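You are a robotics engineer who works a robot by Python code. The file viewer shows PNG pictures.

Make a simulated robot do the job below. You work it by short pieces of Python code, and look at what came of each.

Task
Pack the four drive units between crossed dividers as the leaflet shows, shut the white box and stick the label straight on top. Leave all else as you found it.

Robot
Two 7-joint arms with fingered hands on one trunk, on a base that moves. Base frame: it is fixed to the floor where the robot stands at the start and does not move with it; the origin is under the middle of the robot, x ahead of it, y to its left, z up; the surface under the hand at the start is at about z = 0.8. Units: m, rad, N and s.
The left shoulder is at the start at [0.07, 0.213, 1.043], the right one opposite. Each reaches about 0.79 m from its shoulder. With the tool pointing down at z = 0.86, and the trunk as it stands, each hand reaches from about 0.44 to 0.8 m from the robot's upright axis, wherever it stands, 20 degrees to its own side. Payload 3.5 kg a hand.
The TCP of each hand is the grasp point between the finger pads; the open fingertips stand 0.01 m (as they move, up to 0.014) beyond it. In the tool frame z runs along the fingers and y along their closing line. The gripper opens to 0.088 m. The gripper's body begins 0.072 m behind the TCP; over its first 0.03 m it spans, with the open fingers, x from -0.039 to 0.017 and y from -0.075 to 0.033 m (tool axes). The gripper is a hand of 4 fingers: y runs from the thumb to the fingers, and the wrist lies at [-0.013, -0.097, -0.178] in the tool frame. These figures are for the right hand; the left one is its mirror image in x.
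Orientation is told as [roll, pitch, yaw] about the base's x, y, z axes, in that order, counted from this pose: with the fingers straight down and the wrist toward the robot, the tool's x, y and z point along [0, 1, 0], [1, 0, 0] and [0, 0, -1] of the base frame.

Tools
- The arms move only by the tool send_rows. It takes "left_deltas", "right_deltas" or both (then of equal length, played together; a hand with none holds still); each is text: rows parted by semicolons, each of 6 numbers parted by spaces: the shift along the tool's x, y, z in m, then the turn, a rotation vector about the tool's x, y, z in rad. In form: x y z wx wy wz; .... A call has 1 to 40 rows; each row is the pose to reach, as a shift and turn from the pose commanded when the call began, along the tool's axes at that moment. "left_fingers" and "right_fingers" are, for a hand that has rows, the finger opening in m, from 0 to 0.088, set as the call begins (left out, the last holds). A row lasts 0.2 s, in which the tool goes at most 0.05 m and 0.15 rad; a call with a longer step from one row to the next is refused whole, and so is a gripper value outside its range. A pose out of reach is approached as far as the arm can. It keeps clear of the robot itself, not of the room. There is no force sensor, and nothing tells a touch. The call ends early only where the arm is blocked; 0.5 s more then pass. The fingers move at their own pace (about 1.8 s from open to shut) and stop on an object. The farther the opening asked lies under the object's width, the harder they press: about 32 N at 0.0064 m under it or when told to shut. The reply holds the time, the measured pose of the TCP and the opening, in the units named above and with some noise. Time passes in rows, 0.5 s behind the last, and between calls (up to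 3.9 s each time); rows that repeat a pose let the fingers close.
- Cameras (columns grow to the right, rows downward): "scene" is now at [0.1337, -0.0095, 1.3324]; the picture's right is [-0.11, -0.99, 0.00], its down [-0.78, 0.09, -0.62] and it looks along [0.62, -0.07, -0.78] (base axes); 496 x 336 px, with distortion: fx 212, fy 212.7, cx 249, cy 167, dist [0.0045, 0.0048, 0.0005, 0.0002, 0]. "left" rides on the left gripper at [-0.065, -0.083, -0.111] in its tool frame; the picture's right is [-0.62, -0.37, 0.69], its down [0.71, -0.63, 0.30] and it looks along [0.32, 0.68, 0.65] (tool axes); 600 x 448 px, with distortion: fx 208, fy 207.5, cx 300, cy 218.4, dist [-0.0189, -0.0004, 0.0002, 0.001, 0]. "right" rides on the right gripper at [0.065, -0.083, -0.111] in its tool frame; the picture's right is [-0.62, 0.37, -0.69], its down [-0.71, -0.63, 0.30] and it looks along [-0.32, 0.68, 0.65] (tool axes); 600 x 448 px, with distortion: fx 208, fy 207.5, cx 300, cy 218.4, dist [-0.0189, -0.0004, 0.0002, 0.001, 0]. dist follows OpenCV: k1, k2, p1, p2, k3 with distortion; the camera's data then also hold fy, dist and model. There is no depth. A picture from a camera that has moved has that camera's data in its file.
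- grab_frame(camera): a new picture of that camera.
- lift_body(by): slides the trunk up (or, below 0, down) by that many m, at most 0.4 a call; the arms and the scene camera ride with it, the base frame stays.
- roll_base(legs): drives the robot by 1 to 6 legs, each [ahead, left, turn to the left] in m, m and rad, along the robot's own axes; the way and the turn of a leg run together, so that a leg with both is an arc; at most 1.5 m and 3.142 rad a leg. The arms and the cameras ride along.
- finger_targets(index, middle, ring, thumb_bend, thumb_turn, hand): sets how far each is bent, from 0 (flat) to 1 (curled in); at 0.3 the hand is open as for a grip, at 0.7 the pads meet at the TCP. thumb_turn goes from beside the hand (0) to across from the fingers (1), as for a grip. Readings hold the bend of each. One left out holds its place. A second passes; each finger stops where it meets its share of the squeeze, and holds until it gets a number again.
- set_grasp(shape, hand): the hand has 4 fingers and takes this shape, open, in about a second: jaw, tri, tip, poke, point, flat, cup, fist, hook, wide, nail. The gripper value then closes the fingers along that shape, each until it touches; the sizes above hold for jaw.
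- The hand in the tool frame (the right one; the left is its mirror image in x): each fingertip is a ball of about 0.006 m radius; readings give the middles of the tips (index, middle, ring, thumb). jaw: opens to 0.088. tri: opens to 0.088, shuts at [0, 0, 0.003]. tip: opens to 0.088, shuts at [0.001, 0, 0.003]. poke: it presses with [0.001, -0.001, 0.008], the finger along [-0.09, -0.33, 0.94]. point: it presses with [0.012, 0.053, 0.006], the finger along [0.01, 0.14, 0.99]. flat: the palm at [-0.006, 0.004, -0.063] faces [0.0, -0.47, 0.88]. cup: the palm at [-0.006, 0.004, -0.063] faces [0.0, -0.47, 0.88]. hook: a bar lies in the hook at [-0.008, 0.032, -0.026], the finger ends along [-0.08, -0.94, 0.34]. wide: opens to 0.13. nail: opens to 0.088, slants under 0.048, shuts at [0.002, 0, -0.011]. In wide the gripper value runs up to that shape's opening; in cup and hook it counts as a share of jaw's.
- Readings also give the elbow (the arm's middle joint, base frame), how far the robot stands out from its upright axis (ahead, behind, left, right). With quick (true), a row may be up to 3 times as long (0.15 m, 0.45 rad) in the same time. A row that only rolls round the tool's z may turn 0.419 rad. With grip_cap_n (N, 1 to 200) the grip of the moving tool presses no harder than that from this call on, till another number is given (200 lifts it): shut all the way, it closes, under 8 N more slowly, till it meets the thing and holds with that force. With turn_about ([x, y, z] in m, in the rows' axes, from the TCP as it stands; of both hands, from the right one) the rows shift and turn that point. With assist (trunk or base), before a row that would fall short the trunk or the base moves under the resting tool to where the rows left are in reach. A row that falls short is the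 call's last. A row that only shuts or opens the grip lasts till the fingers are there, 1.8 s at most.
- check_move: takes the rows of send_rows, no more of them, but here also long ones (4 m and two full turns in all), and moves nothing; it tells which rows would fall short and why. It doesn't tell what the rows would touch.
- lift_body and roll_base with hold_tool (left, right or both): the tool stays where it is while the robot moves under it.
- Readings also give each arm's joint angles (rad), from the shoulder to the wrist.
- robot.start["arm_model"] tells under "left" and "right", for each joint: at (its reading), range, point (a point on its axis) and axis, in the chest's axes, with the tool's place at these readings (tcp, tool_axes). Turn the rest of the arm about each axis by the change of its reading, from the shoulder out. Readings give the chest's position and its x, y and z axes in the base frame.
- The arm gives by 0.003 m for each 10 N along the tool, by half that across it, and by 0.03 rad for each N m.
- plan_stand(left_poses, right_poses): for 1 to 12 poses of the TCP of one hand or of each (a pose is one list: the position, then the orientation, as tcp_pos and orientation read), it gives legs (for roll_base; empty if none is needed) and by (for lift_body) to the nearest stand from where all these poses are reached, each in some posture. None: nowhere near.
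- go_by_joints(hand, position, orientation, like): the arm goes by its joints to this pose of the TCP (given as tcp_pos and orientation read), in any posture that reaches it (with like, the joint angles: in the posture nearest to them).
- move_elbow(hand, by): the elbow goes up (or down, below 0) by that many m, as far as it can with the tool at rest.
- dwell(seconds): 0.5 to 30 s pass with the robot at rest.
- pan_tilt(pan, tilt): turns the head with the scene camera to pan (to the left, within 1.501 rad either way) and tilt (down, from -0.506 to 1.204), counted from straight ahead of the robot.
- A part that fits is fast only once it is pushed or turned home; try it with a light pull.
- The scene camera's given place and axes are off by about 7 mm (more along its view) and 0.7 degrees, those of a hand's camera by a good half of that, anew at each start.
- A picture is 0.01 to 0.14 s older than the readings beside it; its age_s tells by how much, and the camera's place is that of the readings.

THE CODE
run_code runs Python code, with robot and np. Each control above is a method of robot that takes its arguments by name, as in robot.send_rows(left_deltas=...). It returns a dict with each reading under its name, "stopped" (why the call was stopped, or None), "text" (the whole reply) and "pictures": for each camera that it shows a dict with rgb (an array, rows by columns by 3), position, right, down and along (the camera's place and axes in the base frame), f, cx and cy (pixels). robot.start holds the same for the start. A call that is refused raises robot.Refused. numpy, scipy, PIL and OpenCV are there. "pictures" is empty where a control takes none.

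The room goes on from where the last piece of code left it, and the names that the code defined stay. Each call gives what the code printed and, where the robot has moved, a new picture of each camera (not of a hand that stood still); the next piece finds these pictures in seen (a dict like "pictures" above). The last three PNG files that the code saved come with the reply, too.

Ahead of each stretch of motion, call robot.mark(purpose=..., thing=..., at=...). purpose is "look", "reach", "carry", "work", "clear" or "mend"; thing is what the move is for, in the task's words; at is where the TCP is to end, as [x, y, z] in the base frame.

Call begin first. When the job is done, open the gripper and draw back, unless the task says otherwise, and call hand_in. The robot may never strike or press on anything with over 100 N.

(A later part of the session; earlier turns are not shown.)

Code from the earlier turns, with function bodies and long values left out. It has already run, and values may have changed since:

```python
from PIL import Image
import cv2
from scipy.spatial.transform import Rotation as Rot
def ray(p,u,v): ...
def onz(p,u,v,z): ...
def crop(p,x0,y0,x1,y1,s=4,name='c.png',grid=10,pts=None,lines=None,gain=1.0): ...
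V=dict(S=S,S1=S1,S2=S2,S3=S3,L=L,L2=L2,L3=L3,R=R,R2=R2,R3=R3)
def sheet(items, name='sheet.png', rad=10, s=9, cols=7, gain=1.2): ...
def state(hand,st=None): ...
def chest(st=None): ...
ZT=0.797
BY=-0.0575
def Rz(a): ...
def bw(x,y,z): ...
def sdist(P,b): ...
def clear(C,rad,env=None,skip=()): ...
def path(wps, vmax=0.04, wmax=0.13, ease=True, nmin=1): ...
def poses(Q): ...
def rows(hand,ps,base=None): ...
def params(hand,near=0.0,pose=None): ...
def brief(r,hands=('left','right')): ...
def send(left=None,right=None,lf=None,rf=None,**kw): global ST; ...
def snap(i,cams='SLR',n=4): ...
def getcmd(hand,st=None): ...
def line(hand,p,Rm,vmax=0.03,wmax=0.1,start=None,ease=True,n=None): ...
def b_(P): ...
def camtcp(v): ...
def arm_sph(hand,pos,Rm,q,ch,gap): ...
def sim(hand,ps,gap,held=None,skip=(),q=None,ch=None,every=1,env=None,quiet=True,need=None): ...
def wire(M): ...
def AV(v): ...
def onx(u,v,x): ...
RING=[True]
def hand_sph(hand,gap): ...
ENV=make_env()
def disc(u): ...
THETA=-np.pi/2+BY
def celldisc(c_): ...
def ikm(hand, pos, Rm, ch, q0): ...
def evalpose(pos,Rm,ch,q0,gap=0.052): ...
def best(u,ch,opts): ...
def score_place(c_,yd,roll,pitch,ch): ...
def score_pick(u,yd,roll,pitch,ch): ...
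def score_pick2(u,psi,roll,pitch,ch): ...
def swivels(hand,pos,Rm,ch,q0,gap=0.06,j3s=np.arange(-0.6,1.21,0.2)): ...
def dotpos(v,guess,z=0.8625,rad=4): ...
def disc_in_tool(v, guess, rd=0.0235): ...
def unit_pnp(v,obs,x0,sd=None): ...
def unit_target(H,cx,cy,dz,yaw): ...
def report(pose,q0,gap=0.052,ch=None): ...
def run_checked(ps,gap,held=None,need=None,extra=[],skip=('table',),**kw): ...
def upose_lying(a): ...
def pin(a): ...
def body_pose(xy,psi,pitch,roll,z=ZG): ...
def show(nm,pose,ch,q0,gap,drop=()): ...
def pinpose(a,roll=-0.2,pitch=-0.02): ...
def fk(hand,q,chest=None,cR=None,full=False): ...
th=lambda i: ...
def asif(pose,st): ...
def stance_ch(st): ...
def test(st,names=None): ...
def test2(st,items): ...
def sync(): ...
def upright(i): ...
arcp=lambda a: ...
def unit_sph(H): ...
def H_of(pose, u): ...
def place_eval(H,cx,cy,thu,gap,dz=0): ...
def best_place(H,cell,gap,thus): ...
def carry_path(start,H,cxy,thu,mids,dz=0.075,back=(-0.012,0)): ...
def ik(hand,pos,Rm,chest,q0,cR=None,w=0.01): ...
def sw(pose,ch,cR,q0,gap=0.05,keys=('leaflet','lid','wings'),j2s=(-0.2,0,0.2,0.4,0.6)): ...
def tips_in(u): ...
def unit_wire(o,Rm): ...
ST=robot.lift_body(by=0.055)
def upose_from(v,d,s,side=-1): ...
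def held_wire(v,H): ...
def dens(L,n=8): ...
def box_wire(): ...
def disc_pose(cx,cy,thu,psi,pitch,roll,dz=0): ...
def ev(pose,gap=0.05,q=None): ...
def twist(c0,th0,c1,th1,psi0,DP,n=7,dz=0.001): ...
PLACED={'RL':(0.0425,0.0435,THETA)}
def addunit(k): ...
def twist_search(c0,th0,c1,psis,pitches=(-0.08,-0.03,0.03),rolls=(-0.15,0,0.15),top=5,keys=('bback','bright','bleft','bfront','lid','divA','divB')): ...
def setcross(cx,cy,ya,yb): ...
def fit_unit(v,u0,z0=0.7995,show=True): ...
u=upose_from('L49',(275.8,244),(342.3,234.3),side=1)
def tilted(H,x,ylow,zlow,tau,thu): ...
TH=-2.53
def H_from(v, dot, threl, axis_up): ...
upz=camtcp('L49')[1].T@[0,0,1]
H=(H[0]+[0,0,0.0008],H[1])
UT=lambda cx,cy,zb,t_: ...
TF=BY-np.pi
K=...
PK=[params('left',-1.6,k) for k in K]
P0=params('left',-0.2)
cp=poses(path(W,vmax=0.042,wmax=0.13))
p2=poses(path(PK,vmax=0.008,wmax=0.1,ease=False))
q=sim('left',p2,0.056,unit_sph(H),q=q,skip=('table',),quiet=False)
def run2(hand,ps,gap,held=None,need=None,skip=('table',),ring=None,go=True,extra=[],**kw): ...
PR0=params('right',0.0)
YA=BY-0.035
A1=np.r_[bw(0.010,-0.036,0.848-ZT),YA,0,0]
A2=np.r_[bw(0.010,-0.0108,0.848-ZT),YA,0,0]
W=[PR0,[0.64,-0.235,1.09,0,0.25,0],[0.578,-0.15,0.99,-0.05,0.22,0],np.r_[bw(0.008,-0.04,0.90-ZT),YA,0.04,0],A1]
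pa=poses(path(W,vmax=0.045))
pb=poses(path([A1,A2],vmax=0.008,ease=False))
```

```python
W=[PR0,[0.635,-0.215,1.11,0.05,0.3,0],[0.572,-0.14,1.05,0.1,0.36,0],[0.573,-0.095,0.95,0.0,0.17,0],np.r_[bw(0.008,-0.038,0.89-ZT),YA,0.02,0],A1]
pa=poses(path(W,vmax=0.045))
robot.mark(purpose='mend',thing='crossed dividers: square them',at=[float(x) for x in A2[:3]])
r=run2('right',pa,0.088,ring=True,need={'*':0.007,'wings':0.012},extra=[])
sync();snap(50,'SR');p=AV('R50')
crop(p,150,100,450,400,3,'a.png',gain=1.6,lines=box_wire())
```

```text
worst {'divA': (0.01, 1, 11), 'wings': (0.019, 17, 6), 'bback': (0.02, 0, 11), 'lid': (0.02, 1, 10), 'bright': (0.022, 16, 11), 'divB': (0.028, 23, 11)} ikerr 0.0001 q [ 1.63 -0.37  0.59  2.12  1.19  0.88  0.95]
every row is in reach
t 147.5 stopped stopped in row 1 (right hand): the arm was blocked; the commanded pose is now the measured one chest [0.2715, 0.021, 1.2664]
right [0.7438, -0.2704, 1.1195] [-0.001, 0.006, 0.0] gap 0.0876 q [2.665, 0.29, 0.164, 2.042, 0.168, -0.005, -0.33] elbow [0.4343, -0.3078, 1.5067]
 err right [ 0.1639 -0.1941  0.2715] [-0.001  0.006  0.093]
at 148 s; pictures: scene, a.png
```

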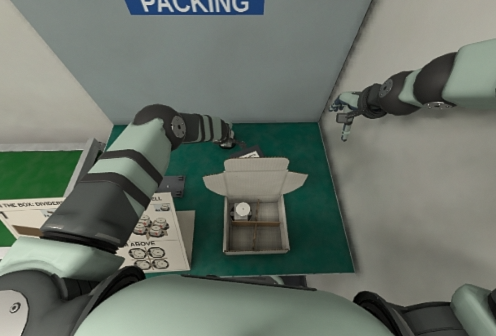

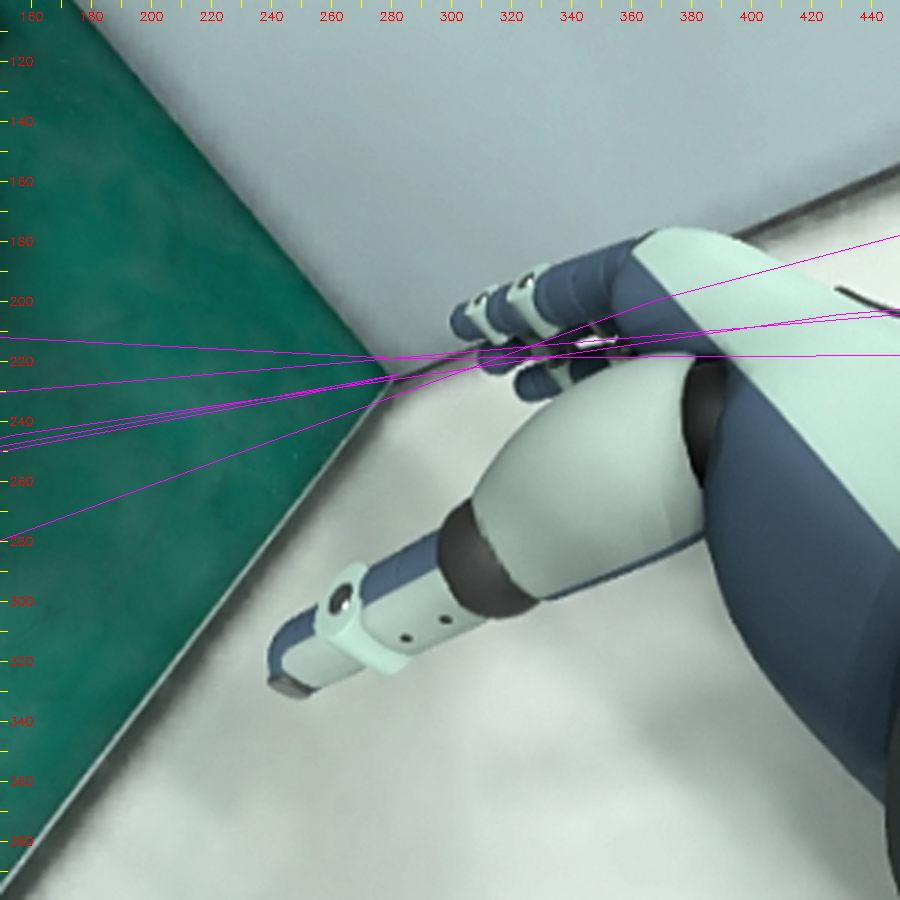

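```python
print(ST['text'])
getcmd('right');getcmd('left')
q=np.array(ST['right_joint angles']);RING[0]=True
C,rad=arm_sph('right',*state('right'),q,chest()[0],0.088);RING[0]=False;print(clear(C,rad))
Image.fromarray(cv2.resize(V['S50']['rgb'],None,fx=2,fy=2,interpolation=cv2.INTER_CUBIC)).save('a.png')
```

```text
clock: 147.5
left_tcp_pos: [0.9367, 0.0381, 0.8352]
left_orientation: [0.125, -0.096, -0.206]
left_finger_gap: 0.0518
left_shape: tri
left_bend: [0.46, 0.46, 1.0, 0.48, 0.99]
left_fingertips: [[-0.0074, 0.0318, 0.0033], [0.0076, 0.0319, 0.0034], [0.021, -0.0025, -0.0547], [0.0005, -0.0332, 0.0022]]
left_joint angles: [1.538, -0.051, 0.326, 0.976, 0.354, 0.227, -0.216]
left_elbow: [0.6553, 0.1433, 1.2314]
right_tcp_pos: [0.7438, -0.2704, 1.1195]
right_orientation: [-0.001, 0.006, 0.0]
right_finger_gap: 0.0876
right_shape: jaw
right_bend: [0.3, 0.3, 0.3, 0.3, 0.97]
right_fingertips: [[0.0047, 0.0492, 0.0017], [-0.0089, 0.0501, 0.0034], [-0.0233, 0.0504, -0.0006], [0.0002, -0.0499, 0.0014]]
right_joint angles: [2.665, 0.29, 0.164, 2.042, 0.168, -0.005, -0.33]
right_elbow: [0.4343, -0.3078, 1.5067]
right joints allow a turn about the tool's z of: [2.094, -3.84]
trunk travel left (down, up): [-0.831, 0.009]
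robot x, y, heading: [0.2636, 0.0228, -0.183]
stands out: [0.713, 0.265, 0.268, 0.355]
chest position: [0.2715, 0.021, 1.2664]
chest axes: [[0.9836, -0.1803, -0.0038], [0.1803, 0.9836, 0.0001], [0.0037, -0.0008, 1.0]]
head pan, tilt: [0.099, 1.049]
stopped in row 1 (right hand): the arm was blocked; the commanded pose is now the measured one
right cmd [ 0.7408 -0.2689  1.12  ] [-0.002   0.0034  0.001 ]
left cmd [0.9368 0.038  0.8353] [ 0.1228 -0.0972 -0.207 ]
{'wall': (0.004, 58), 'wings': (0.114, 21), 'lid': (0.131, 45)}
at 148 s; pictures: scene, a.png
```

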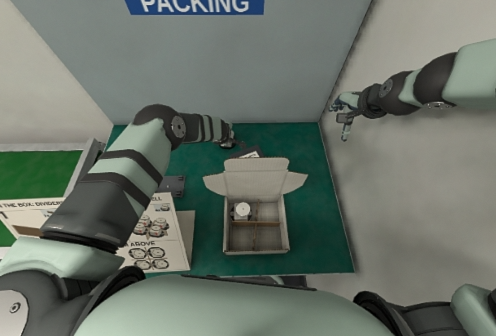

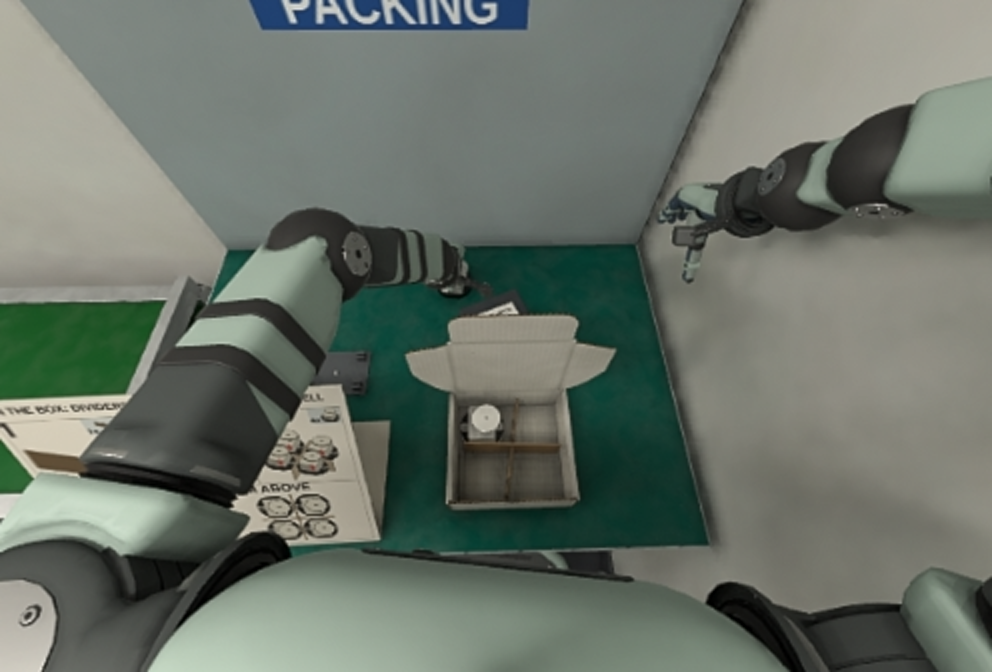

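```python
robot.mark(purpose='mend',thing='right elbow: away from the wall',at=[0.741,-0.269,1.12])
ST=robot.move_elbow(hand='right',by=0.013);brief(ST,('right',));getcmd('right');getcmd('left');sync()
chn,cRn=chest();BK=0.13;dB=-BK*cRn[:,0]*[1,1,0];print(dB)
P0=params('left',-0.2)
top=np.array([0.745,-0.045,1.18,-0.55,0.08,0.12])
W=[P0,P0+[-0.004,0,0.05,0,0,0],[0.865,0.01,1.06,-0.3,-0.03,0.12],top]
c1=poses(path(W,vmax=0.042,wmax=0.13));print(len(c1))
q=sim('left',c1,0.056,unit_sph(H),skip=('table',))
rollps=[(c1[-1][0]+dB*s,c1[-1][1]) for s in np.linspace(0,1,8)]
for pp,Rm in rollps:
    C,rad=unit_sph(H);print(clear(pp+C@Rm.T,rad,{k:ENV[k] for k in('lid',)}),end='')
W=[top+np.r_[dB,0,0,0],[0.588,-0.06,1.08,-1.1,0.0,0.12],[0.597,-0.082,0.97,-1.55,-0.08,0.12],PK[0]]
c2=poses(path(W,vmax=0.04,wmax=0.13));print(len(c2))
q=sim('left',c2,0.056,unit_sph(H),q=q,ch=chn+dB,skip=('table',),quiet=False,every=2)
q=sim('left',p2,0.056,unit_sph(H),q=q,ch=chn+dB,skip=('table',),quiet=False)
p3=line('left',*UT(0.044,-0.042,0.8455,-2.53),0.02,0.12,start=p2[-1]);p4=line('left',*UT(0.044,-0.042,0.8023,-2.53),0.02,0.12,start=p3[-1])
q=sim('left',p3+p4,0.056,unit_sph(H),q=q,ch=chn+dB,skip=('table','divA'))
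```

```text
t 148.5 stopped None chest [0.2705, 0.0198, 1.2679]
right [0.7431, -0.2705, 1.1196] [0.001, 0.006, 0.0] gap 0.0876 q [2.679, 0.164, 0.047, 2.046, 0.009, -0.007, -0.271] elbow [0.4401, -0.2739, 1.5181]
right cmd [ 0.7408 -0.2689  1.12  ] [-0.002   0.0034  0.001 ]
left cmd [0.9369 0.0383 0.8354] [ 0.1228 -0.0972 -0.207 ]
[-0.1279  0.0234  0.    ]
12
worst {'lid': (0.052, 52, 0), 'disp': (0.054, 96, 2), 'back': (0.064, 10, 0), 'wings': (0.066, 67, 0), 'leaflet': (0.111, 55, 0), 'u2': (0.122, 115, 0)} ikerr 0.0000 q [ 2.65  0.06  0.78  1.9   0.61 -0.25 -0.18]
{'lid': (0.059, 27)}{'lid': (0.048, 27)}{'lid': (0.04, 29)}{'lid': (0.036, 0)}{'lid': (0.033, 3)}{'lid': (0.03, 5)}{'lid': (0.029, 10)}{'lid': (0.033, 11)}11
0 [ 0.613 -0.026  1.172] [ 2.64  0.07  0.78  1.92  0.59 -0.21 -0.21] 0.000 0.000 {'lid': (0.028, 80), 'wings': (0.098, 79), 'leaflet': (0.167, 88)}
2 [ 0.596 -0.042  1.135] [ 2.56  0.09  0.78  2.    0.47 -0.05 -0.37] 0.000 0.000 {'lid': (0.028, 113), 'wings': (0.067, 80), 'leaflet': (0.17, 89)}
4 [ 0.588 -0.058  1.086] [ 2.41  0.1   0.72  2.02  0.3   0.09 -0.65] 0.000 0.000 {'lid': (0.033, 10), 'wings': (0.037, 82), 'bback': (0.18, 81)}
6 [ 0.59  -0.072  1.033] [ 2.22  0.12  0.64  1.94  0.09  0.12 -1.  ] 0.000 0.000 {'lid': (0.029, 115), 'wings': (0.029, 115), 'bright': (0.127, 75)}
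8 [ 0.598 -0.082  0.966] [ 1.98  0.11  0.55  1.75 -0.12  0.01 -1.34] 0.000 0.000 {'lid': (0.021, 117), 'wings': (0.021, 117), 'bright': (0.061, 75)}
10 [ 0.61  -0.086  0.922] [ 1.83  0.08  0.51  1.57 -0.21 -0.09 -1.47] 0.000 0.000 {'lid': (0.008, 117), 'wings': (0.008, 117), 'bback': (0.018, 85)}
worst {'lid': (0.008, 117, 10), 'wings': (0.008, 117, 10), 'bback': (0.018, 85, 10), 'bright': (0.02, 79, 10), 'divA': (0.033, 90, 10), 'divB': (0.033, 69, 10)} ikerr 0.0000 q [ 1.83  0.08  0.51  1.57 -0.21 -0.09 -1.47]
0 [ 0.611 -0.086  0.914] [ 1.8   0.07  0.51  1.54 -0.22 -0.1  -1.48] 0.000 0.000 {'lid': (0.007, 117), 'wings': (0.007, 117), 'bback': (0.011, 85)}
1 [ 0.612 -0.088  0.907] [ 1.78  0.07  0.5   1.51 -0.23 -0.11 -1.49] 0.000 0.000 {'bback': (0.006, 85), 'lid': (0.006, 117), 'wings': (0.006, 117)}
2 [ 0.612 -0.091  0.9  ] [ 1.75  0.05  0.5   1.48 -0.23 -0.12 -1.5 ] 0.000 0.000 {'bback': (0.005, 85), 'lid': (0.005, 117), 'wings': (0.005, 117)}
3 [ 0.612 -0.096  0.895] [ 1.73  0.04  0.51  1.45 -0.23 -0.13 -1.5 ] 0.000 0.000 {'bright': (0.001, 79), 'bback': (0.005, 117), 'lid': (0.007, 117)}
4 [ 0.612 -0.096  0.887] [ 1.71  0.03  0.5   1.43 -0.24 -0.13 -1.51] 0.000 0.000 {'bright': (0.001, 79), 'divB': (0.003, 69), 'bback': (0.005, 117)}
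5 [ 0.612 -0.093  0.882] [ 1.7   0.04  0.5   1.43 -0.24 -0.11 -1.51] 0.000 0.000 {'divA': (0.001, 91), 'divB': (0.003, 69), 'bright': (0.004, 79)}
6 [ 0.613 -0.086  0.882] [ 1.71  0.06  0.49  1.46 -0.24 -0.08 -1.5 ] 0.000 0.000 {'divA': (-0.006, 92), 'divB': (0.003, 69), 'bback': (0.005, 117)}
7 [ 0.613 -0.078  0.882] [ 1.72  0.08  0.49  1.5  -0.24 -0.05 -1.5 ] 0.000 0.000 {'divA': (-0.006, 88), 'divB': (0.002, 69), 'bback': (0.005, 117)}
worst {'divA': (-0.006, 92, 6), 'bright': (0.001, 79, 4), 'divB': (0.002, 69, 7), 'bback': (0.005, 85, 2), 'lid': (0.005, 117, 2), 'wings': (0.005, 117, 2)} ikerr 0.0000 q [ 1.72  0.08  0.49  1.5  -0.24 -0.05 -1.5 ]
worst {'bright': (0.002, 3, 9), 'divB': (0.002, 100, 0), 'bback': (0.004, 10, 10), 'lid': (0.004, 10, 10), 'wings': (0.004, 10, 10), 'uRL': (0.015, 21, 0)} ikerr 0.0000 q [ 1.58  0.01  0.64  1.56  0.13  0.56 -0.97]
at 148 s; pictures: scene
```

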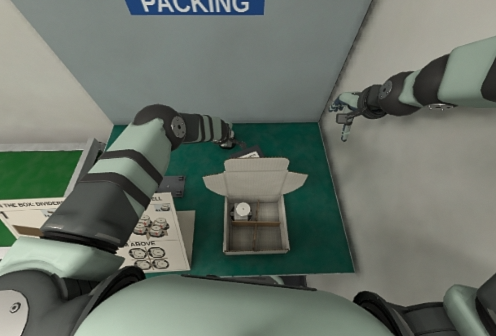

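```python
robot.mark(purpose='carry',thing='second drive unit',at=[float(x) for x in UT(0.044,-0.042,0.8023,-2.53)[0]])
r=run2('left',c1,0.056,unit_sph(H),need={'*':0.03})
print(ST['left_fingertips'])
assert ST['stopped'] is None and ST['left_finger_gap']>0.0505
snap(51,'L',2)
ST=robot.roll_base(legs=[[-BK,0,0]]);brief(ST);print(ST['robot x, y, heading']);getcmd('left');getcmd('right');sync()
W=[params('left',-0.5),[0.588,-0.06,1.08,-1.1,0.0,0.12],[0.597,-0.082,0.97,-1.55,-0.08,0.12],PK[0]]
c2=poses(path(W,vmax=0.04,wmax=0.13))
r=run2('left',c2,0.056,unit_sph(H),need={'*':0.006,'leaflet':0.03})
sync();snap(52,'SL');p=AV('L52')
crop(p,240,60,540,400,3,'a.png',gain=1.7,lines=box_wire()+held_wire('L52',H))
sheet([('dot','L49',275.8,244),('scr','L49',342.3,234.3),('dot','L51',275.8,244),('scr','L51',342.3,234.3),('dot','L52',275.8,244),('scr','L52',342.3,234.3)],name='c.png',rad=10,s=9,cols=6,gain=1.4)
```

```text
worst {'lid': (0.052, 52, 0), 'disp': (0.054, 96, 2), 'back': (0.064, 10, 0), 'wings': (0.066, 67, 0), 'leaflet': (0.111, 55, 0), 'u2': (0.122, 115, 0)} ikerr 0.0000 q [ 2.65  0.06  0.78  1.9   0.61 -0.25 -0.18]
every row is in reach
t 151.5 stopped None chest [0.2694, 0.0202, 1.2672]
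left [0.7476, -0.0454, 1.1829] [0.12, 0.084, -0.55] gap 0.0528 q [2.677, 0.044, 0.749, 1.895, 0.572, -0.274, -0.169] elbow [0.5221, 0.1849, 1.5218]
 err left [ 0.0026 -0.0004  0.0029] [ 0.002  0.003 -0.   ]
[[-0.0074, 0.0318, 0.0033], [0.0078, 0.0321, 0.0038], [0.0208, -0.002, -0.0547], [-0.0006, -0.0326, 0.0031]]
t 153.4 stopped None chest [0.1354, 0.0439, 1.2663]
left [0.6125, -0.0189, 1.1826] [0.12, 0.084, -0.548] gap 0.0519 q [2.676, 0.044, 0.747, 1.894, 0.572, -0.274, -0.171] elbow [0.3875, 0.2099, 1.522]
right [0.6086, -0.2455, 1.1184] [0.001, 0.004, 0.001] gap 0.0876 q [2.677, 0.166, 0.047, 2.04, 0.01, -0.01, -0.271] elbow [0.3094, -0.2491, 1.5139]
[0.1315, 0.0455, -0.183]
left cmd [ 0.614  -0.0184  1.1823] [ 0.1205  0.0815 -0.5485]
right cmd [ 0.6088 -0.244   1.1201] [0.0005 0.0032 0.0018]
worst {'lid': (0.008, 117, 10), 'wings': (0.008, 117, 10), 'bback': (0.018, 85, 10), 'bright': (0.02, 79, 10), 'divA': (0.033, 90, 10), 'divB': (0.033, 69, 10)} ikerr 0.0000 q [ 1.83  0.06  0.49  1.53 -0.24 -0.11 -1.45]
every row is in reach
t 156.0 stopped None chest [0.1382, 0.0438, 1.2664]
left [0.6105, -0.0867, 0.9215] [0.122, -0.096, -1.67] gap 0.052 q [1.847, 0.042, 0.459, 1.545, -0.267, -0.103, -1.426] elbow [0.5268, 0.1886, 1.3205]
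 err left [ 0.001  -0.0009 -0.0003] [ 0.002  0.003 -0.002]
at 156 s; pictures: scene, right, left, a.png, c.png
```

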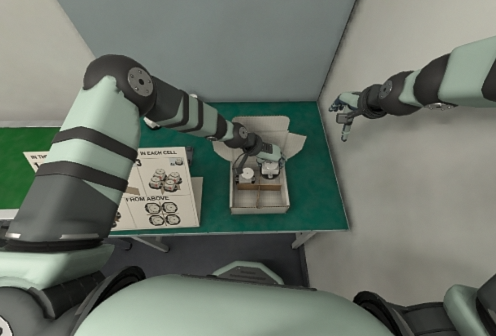

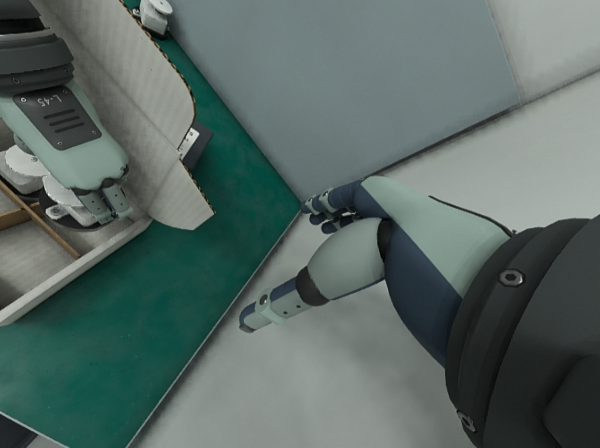

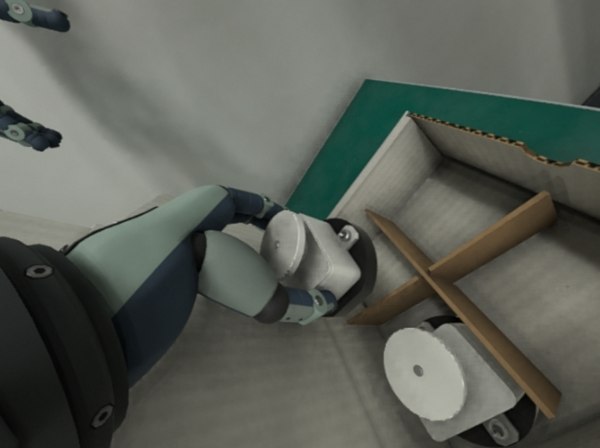

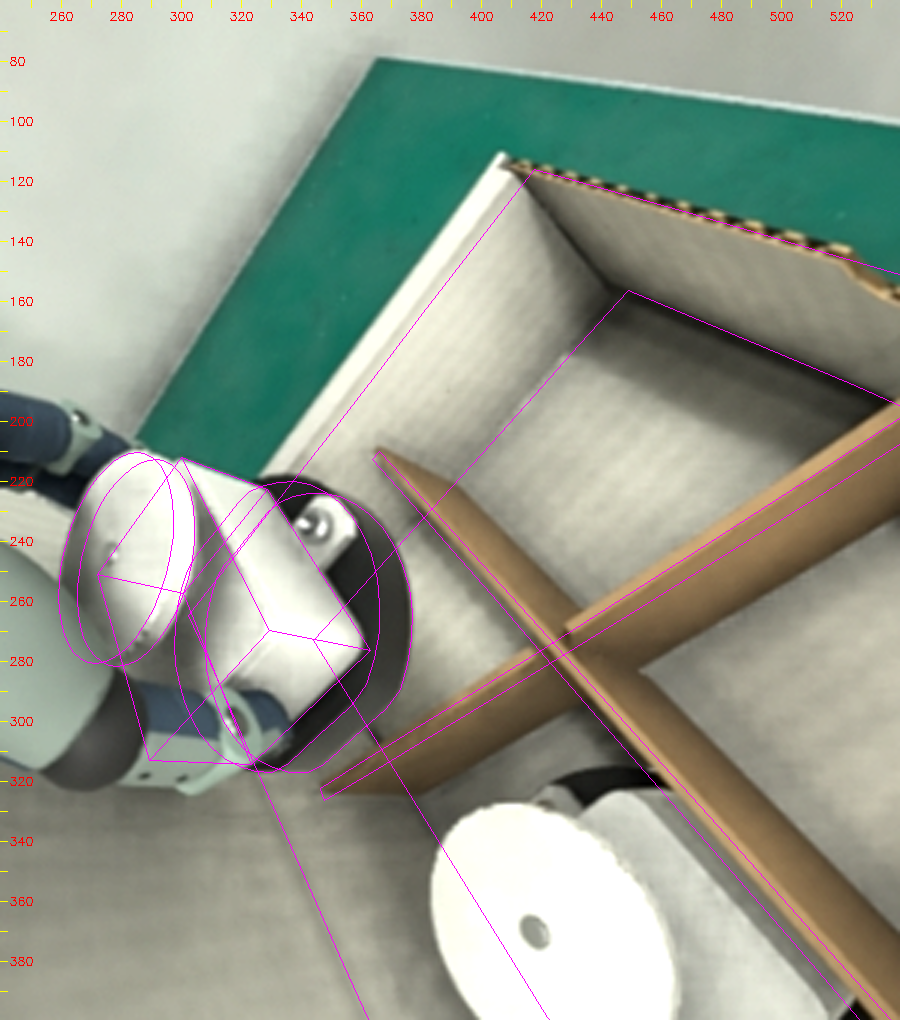

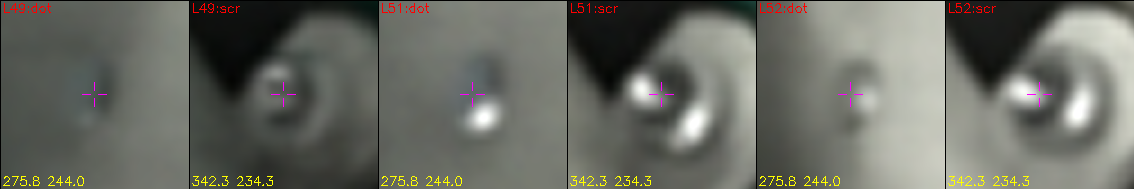

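```python
p=AV('L52')
crop(p,330,190,470,340,7,'a.png',gain=1.6)
crop(p,380,95,480,195,8,'b.png',gain=1.3)
for nm,uv,z in(('A rear',(347.5,321.5),0.852),('A mid',(390,293.5),0.852),('cross',(426,271),0.852),('A front',(540,193),0.852),('B right',(366,210),0.852),('B left',(556,417),0.852),('RL dot',(418,370.3),0.8648),('floor corner',(448,157),0.8023),('outer top corner',(406,110.5),0.871),('outer wall',(327,217),0.871)):
    print(nm,b_(onz(p,*uv,z)).round(4))
```

```text
A rear [ 0.0798 -0.0196  0.055 ]
A mid [ 0.0308 -0.0126  0.055 ]
cross [-0.0015 -0.0072  0.055 ]
A front [-0.0763  0.003   0.055 ]
B right [-0.0025 -0.0852  0.055 ]
B left [0.0031 0.0741 0.055 ]
RL dot [0.041  0.0358 0.0678]
floor corner [-0.0865 -0.0895  0.0053]
outer top corner [-0.0912 -0.1044  0.074 ]
outer wall [ 0.0273 -0.1038  0.074 ]
at 156 s; pictures: a.png, b.png
```

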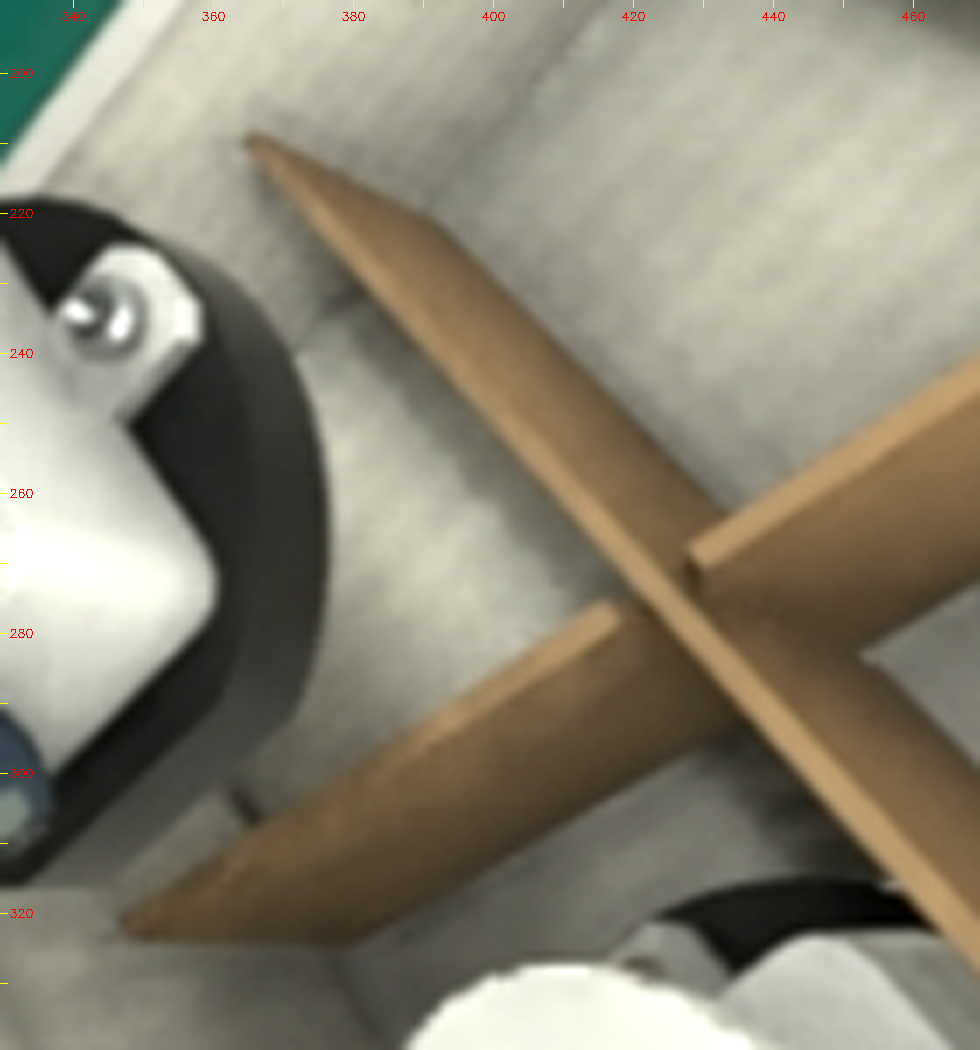

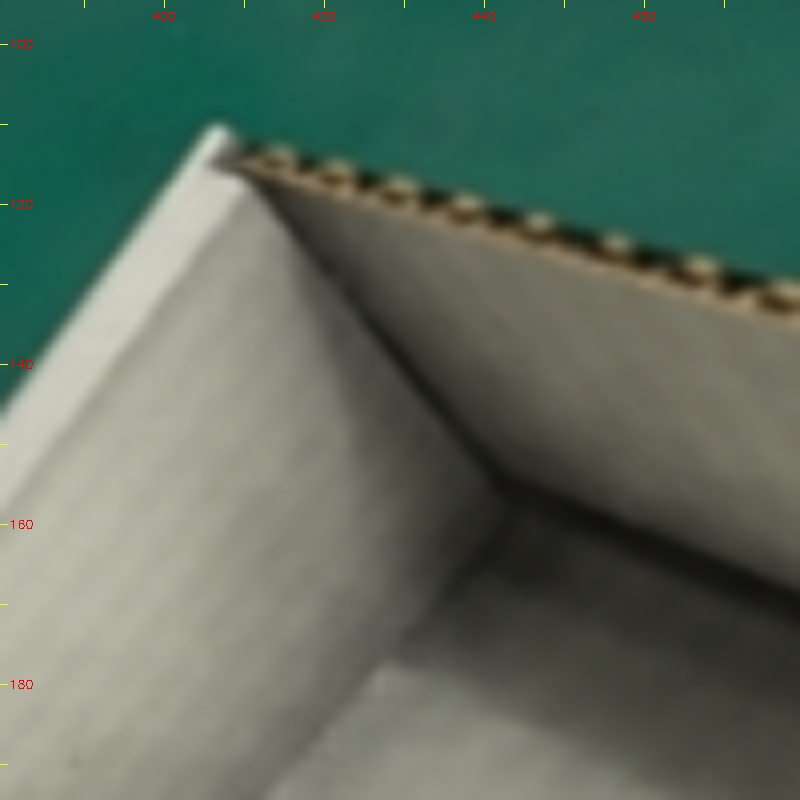

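```python
for nm,uv,z in(('inner top corner',(411.5,118),0.871),('inner top',(380,158.5),0.871),('inner top2',(336,213),0.871),('floor corner',(443,156),0.8023),('floor line',(403,194),0.8023),('floor line2',(372,240),0.8023),('front top',(478,133),0.871)):
    print(nm,b_(onz(p,*uv,z)).round(4))
crop(AV('S52'),220,150,300,222,12,'a.png',gain=1.2,lines=box_wire())
crop(AV('S48'),210,185,300,262,11,'b.png',gain=1.3,lines=[dens([bw(x,y,0.074) for x,y in((-0.091,0.0995),(0.088,0.0995),(0.088,-0.0995),(-0.091,-0.0995),(-0.091,0.0995))])])
```

```text
inner top corner [-0.0868 -0.0935  0.074 ]
inner top [-0.0479 -0.094   0.074 ]
inner top2 [ 0.0167 -0.0966  0.074 ]
floor corner [-0.0855 -0.0947  0.0053]
floor line [-0.0338 -0.1011  0.0053]
floor line2 [ 0.0284 -0.0913  0.0053]
front top [-0.0895 -0.0384  0.074 ]
at 156 s; pictures: a.png, b.png
```

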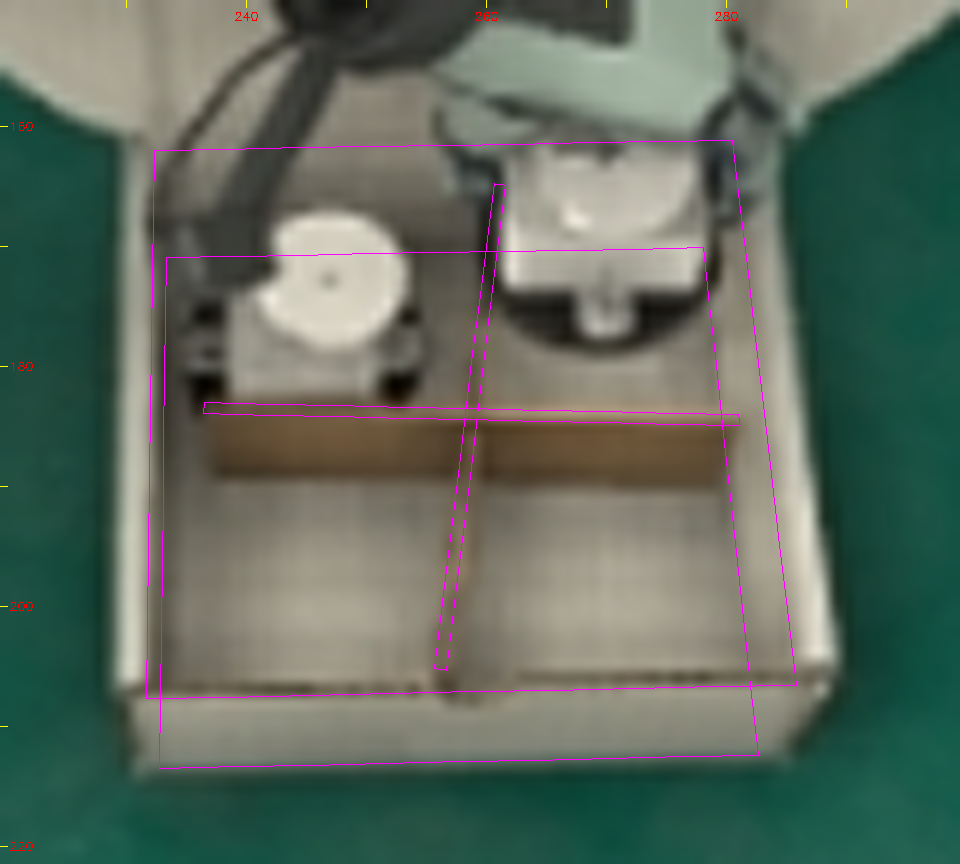

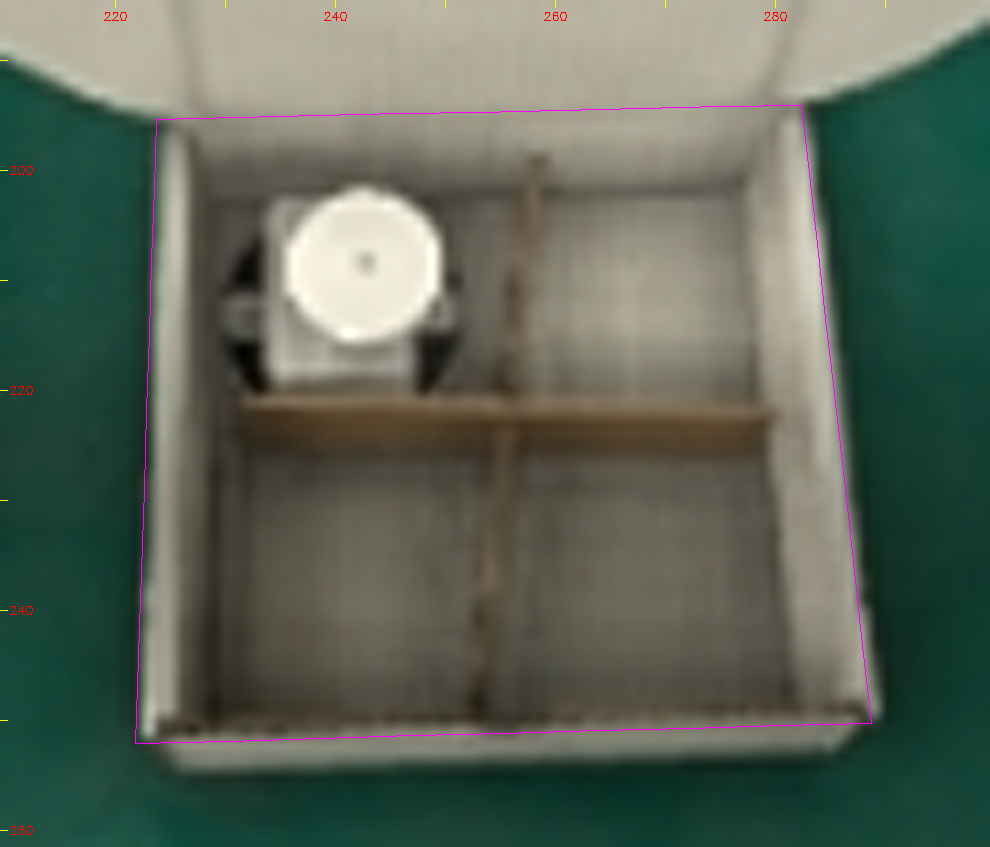

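```python
robot.mark(purpose='mend',thing='crossed dividers: square them',at=[float(x) for x in UT(0.043,-0.0365,0.8455,TF)[0]])
K=[UT(0.0425,-0.048,0.866,TF-0.06),UT(0.0425,-0.0542,0.857,TF-0.07),UT(0.0425,-0.0542,0.8455,TF-0.07),UT(0.0425,-0.046,0.8448,TF-0.04),UT(0.0425,-0.0358,0.8448,TF+0.01)]
PK=[params('left',-1.6)]+[params('left',-1.6,k) for k in K]
p2=poses(path(PK,vmax=0.007,wmax=0.1,ease=False));print(len(p2))
r=run2('left',p2,0.056,unit_sph(H),need={'*':-0.01,'leaflet':0.03,'lid':0.003})
sync();snap(53,'SL');p=AV('L53')
crop(p,240,60,560,420,3,'a.png',gain=1.7,lines=box_wire()[:2]+held_wire('L53',H))
crop(AV('S53'),220,150,300,222,12,'b.png',gain=1.2)
```

```text
9
worst {'divA': (-0.006, 92, 7), 'bright': (0.0, 79, 4), 'divB': (0.002, 69, 8), 'bback': (0.006, 117, 8), 'lid': (0.006, 117, 2), 'wings': (0.006, 117, 2)} ikerr 0.0000 q [ 1.73  0.04  0.44  1.48 -0.28 -0.05 -1.45]
every row is in reach
t 158.3 stopped None chest [0.138, 0.0439, 1.2666]
left [0.6134, -0.0799, 0.8821] [0.123, -0.1, -1.619] gap 0.0518 q [1.73, 0.052, 0.457, 1.484, -0.265, -0.045, -1.459] elbow [0.533, 0.1931, 1.2909]
 err left [ 0.0009 -0.0011  0.0005] [-0.002  0.002 -0.001]
at 158 s; pictures: scene, left, a.png, b.png
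```

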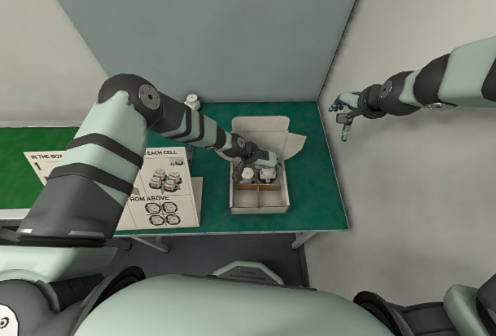

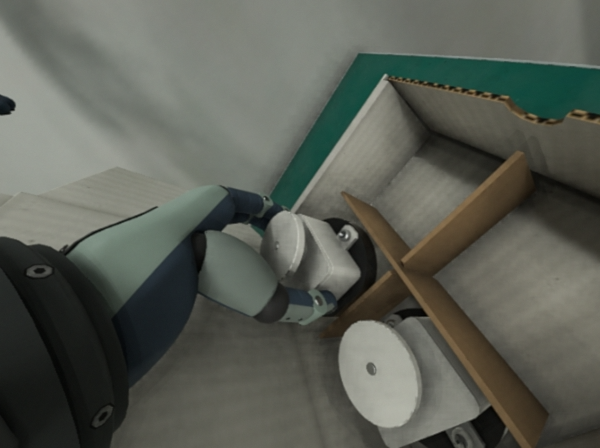

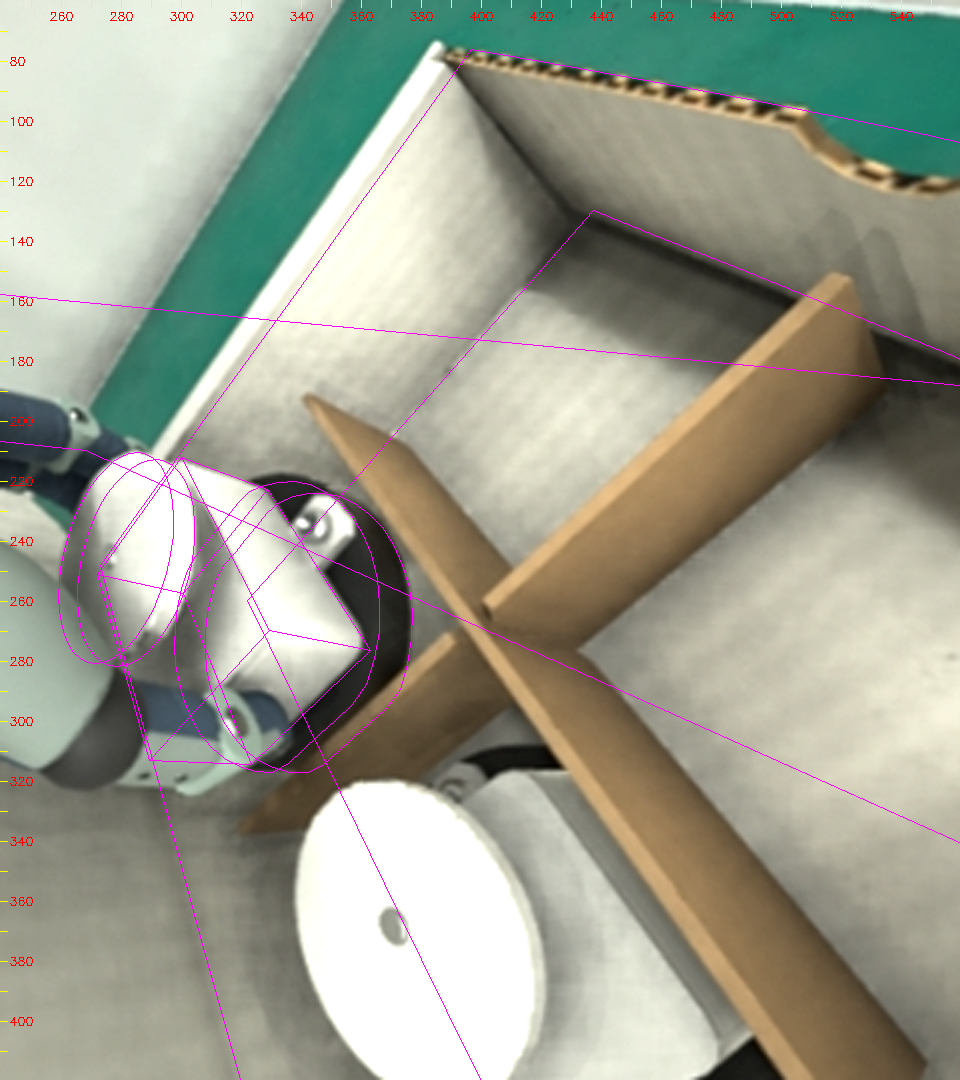

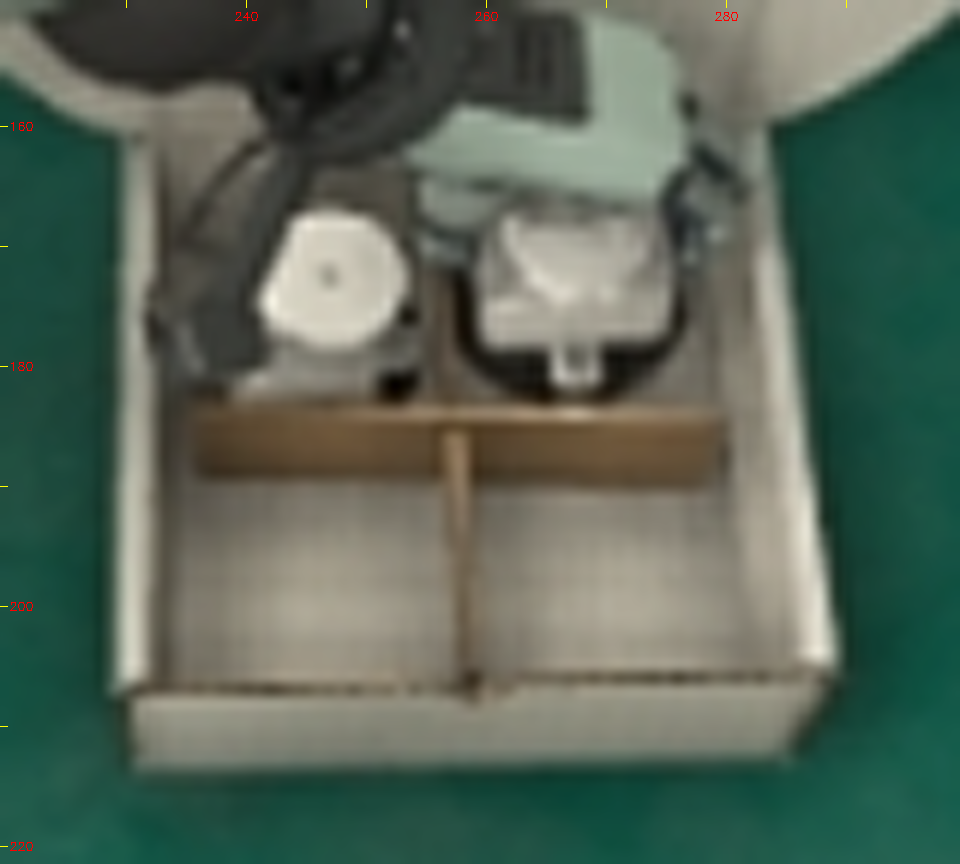

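```python
p=AV('L53')
for nm,uv,z in(('A rear',(320.5,336),0.852),('cross',(398,266),0.852),('A front',(518.5,151.5),0.852),('B right',(342,192.5),0.852),('B left',(503,418),0.852),('RL dot',(370.8,368.4),0.8648),('inner top corner',(390.5,81),0.871),('inner top',(300,207),0.871)):
    print(nm,b_(onz(p,*uv,z)).round(4))
```

```text
A rear [0.0812 0.0009 0.055 ]
cross [ 0.001  -0.0003  0.055 ]
A front [-0.0773 -0.0026  0.055 ]
B right [-0.0015 -0.0803  0.055 ]
B left [0.006  0.0687 0.055 ]
RL dot [0.0421 0.0362 0.0678]
inner top corner [-0.0857 -0.0918  0.074 ]
inner top [ 0.032  -0.0923  0.074 ]
at 158 s; pictures: none, as the robot has not moved
```

```python
setcross(0.002,-0.0005,0.02,-0.05)
c,Rm,h=ENV['bright'];ENV['bright']=(c+[0,-0.002,0],Rm,h)
TH=-2.50;cxy=(0.0435,-0.0435)
robot.mark(purpose='carry',thing='second drive unit',at=[float(x) for x in UT(*cxy,0.8023,TH)[0]])
K=[UT(0.043,-0.042,0.845,TF+0.15),UT(*cxy,0.838,TH-0.12),UT(*cxy,0.825,TH),UT(*cxy,0.8018,TH)]
PK=[params('left',-1.6)]+[params('left',-1.2,k) for k in K]
ps=poses(path(PK,vmax=0.012,wmax=0.13));print(len(ps))
r=run2('left',ps,0.056,unit_sph(H),need={'*':-0.002,'leaflet':0.03,'lid':0.002})
sync();snap(54,'SL');p=AV('L54')
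crop(p,240,130,460,350,5,'a.png',gain=1.8,lines=box_wire()[2:]+held_wire('L54',H)[-7:])
sheet([('dot','L52',277,244.5),('dot','L53',277,244.5),('dot','L54',277,244.5)],name='c.png',rad=10,s=9,cols=3,gain=1.4)
print(ST['left_fingertips'])
def twist_search(c0,th0,c1,psis,pitches=(-0.08,-0.03,0.03),rolls=(-0.15,0,0.15),top=5,dz=0.002,g=0.051,keys=('bback','bright','bleft','bfront','lid','divA','divB')):
    res=[]
    for psi in psis:
      for pi_ in pitches:
        for ro in rolls:
            w={}
            for j,(pp,Rm) in enumerate([disc_pose(*c0,th0,psi,pi_,ro,dz=dz)]+twist(c0,th0,c1,THETA,psi,(pi_,ro),4,dz=dz)):
                C,rad=hand_sph('left',g if j in(0,4) else 0.043);C=pp+C@Rm.T
                for k in keys+tuple('u'+k for k in PLACED): w[k]=min(w.get(k,1),float((sdist(C,ENV[k])-rad).min()))
            res.append((round(min(w.values()),4),round(float(psi),2),pi_,ro,{k:round(v*1000,1) for k,v in w.items() if v<0.012}))
    for x in sorted(res,key=lambda x:-x[0])[:top]: print(x)
twist_search(cxy,TH,(0.0425,-0.0415),np.arange(-1.8,-1.0,0.1),rolls=(0,0.12,0.22),top=8)
```

```text
10
worst {'bback': (0.003, 10, 9), 'bright': (0.003, 3, 8), 'lid': (0.003, 10, 6), 'wings': (0.003, 10, 6), 'divA': (0.003, 91, 0), 'divB': (0.003, 100, 0)} ikerr 0.0000 q [ 1.59 -0.02  0.63  1.54  0.15  0.56 -0.92]
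every row is in reach
t 161.0 stopped None chest [0.1383, 0.0441, 1.2656]
left [0.6143, -0.0867, 0.8394] [0.127, -0.101, -0.928] gap 0.0521 q [1.607, -0.028, 0.614, 1.557, 0.147, 0.571, -0.894] elbow [0.5292, 0.1669, 1.2516]
 err left [ 0.0008 -0.0004  0.0008] [-0.001 -0.003  0.001]
[[-0.0066, 0.0322, 0.0026], [0.0071, 0.0315, 0.0046], [0.0214, -0.0026, -0.0554], [-0.0006, -0.0349, 0.0022]]
(0.0007, -1.8, -0.08, 0.12, {'bback': 8.0, 'bright': 0.7, 'lid': 1.8})
(0.0006, -1.7, -0.08, 0.12, {'bback': 6.1, 'bright': 0.6, 'lid': 2.3})
(0.0002, -1.7, -0.08, 0.22, {'bback': 7.1, 'bright': 0.2, 'lid': 4.3})
(0.0001, -1.8, -0.08, 0.22, {'bback': 9.1, 'bright': 0.1, 'lid': 7.2})
(-0.0, -1.6, -0.08, 0.12, {'bback': 4.5, 'bright': 0.2, 'lid': -0.0})
(-0.0004, -1.6, -0.08, 0.22, {'bback': 5.5, 'bright': -0.4, 'lid': 1.8})
(-0.0006, -1.5, -0.08, 0.22, {'bback': 4.3, 'bright': -0.6, 'lid': -0.3, 'divB': 11.3})
(-0.0008, -1.8, -0.03, 0.12, {'bback': 6.8, 'bright': -0.8, 'lid': 3.3})
at 161 s; pictures: scene, left, a.png, c.png
```

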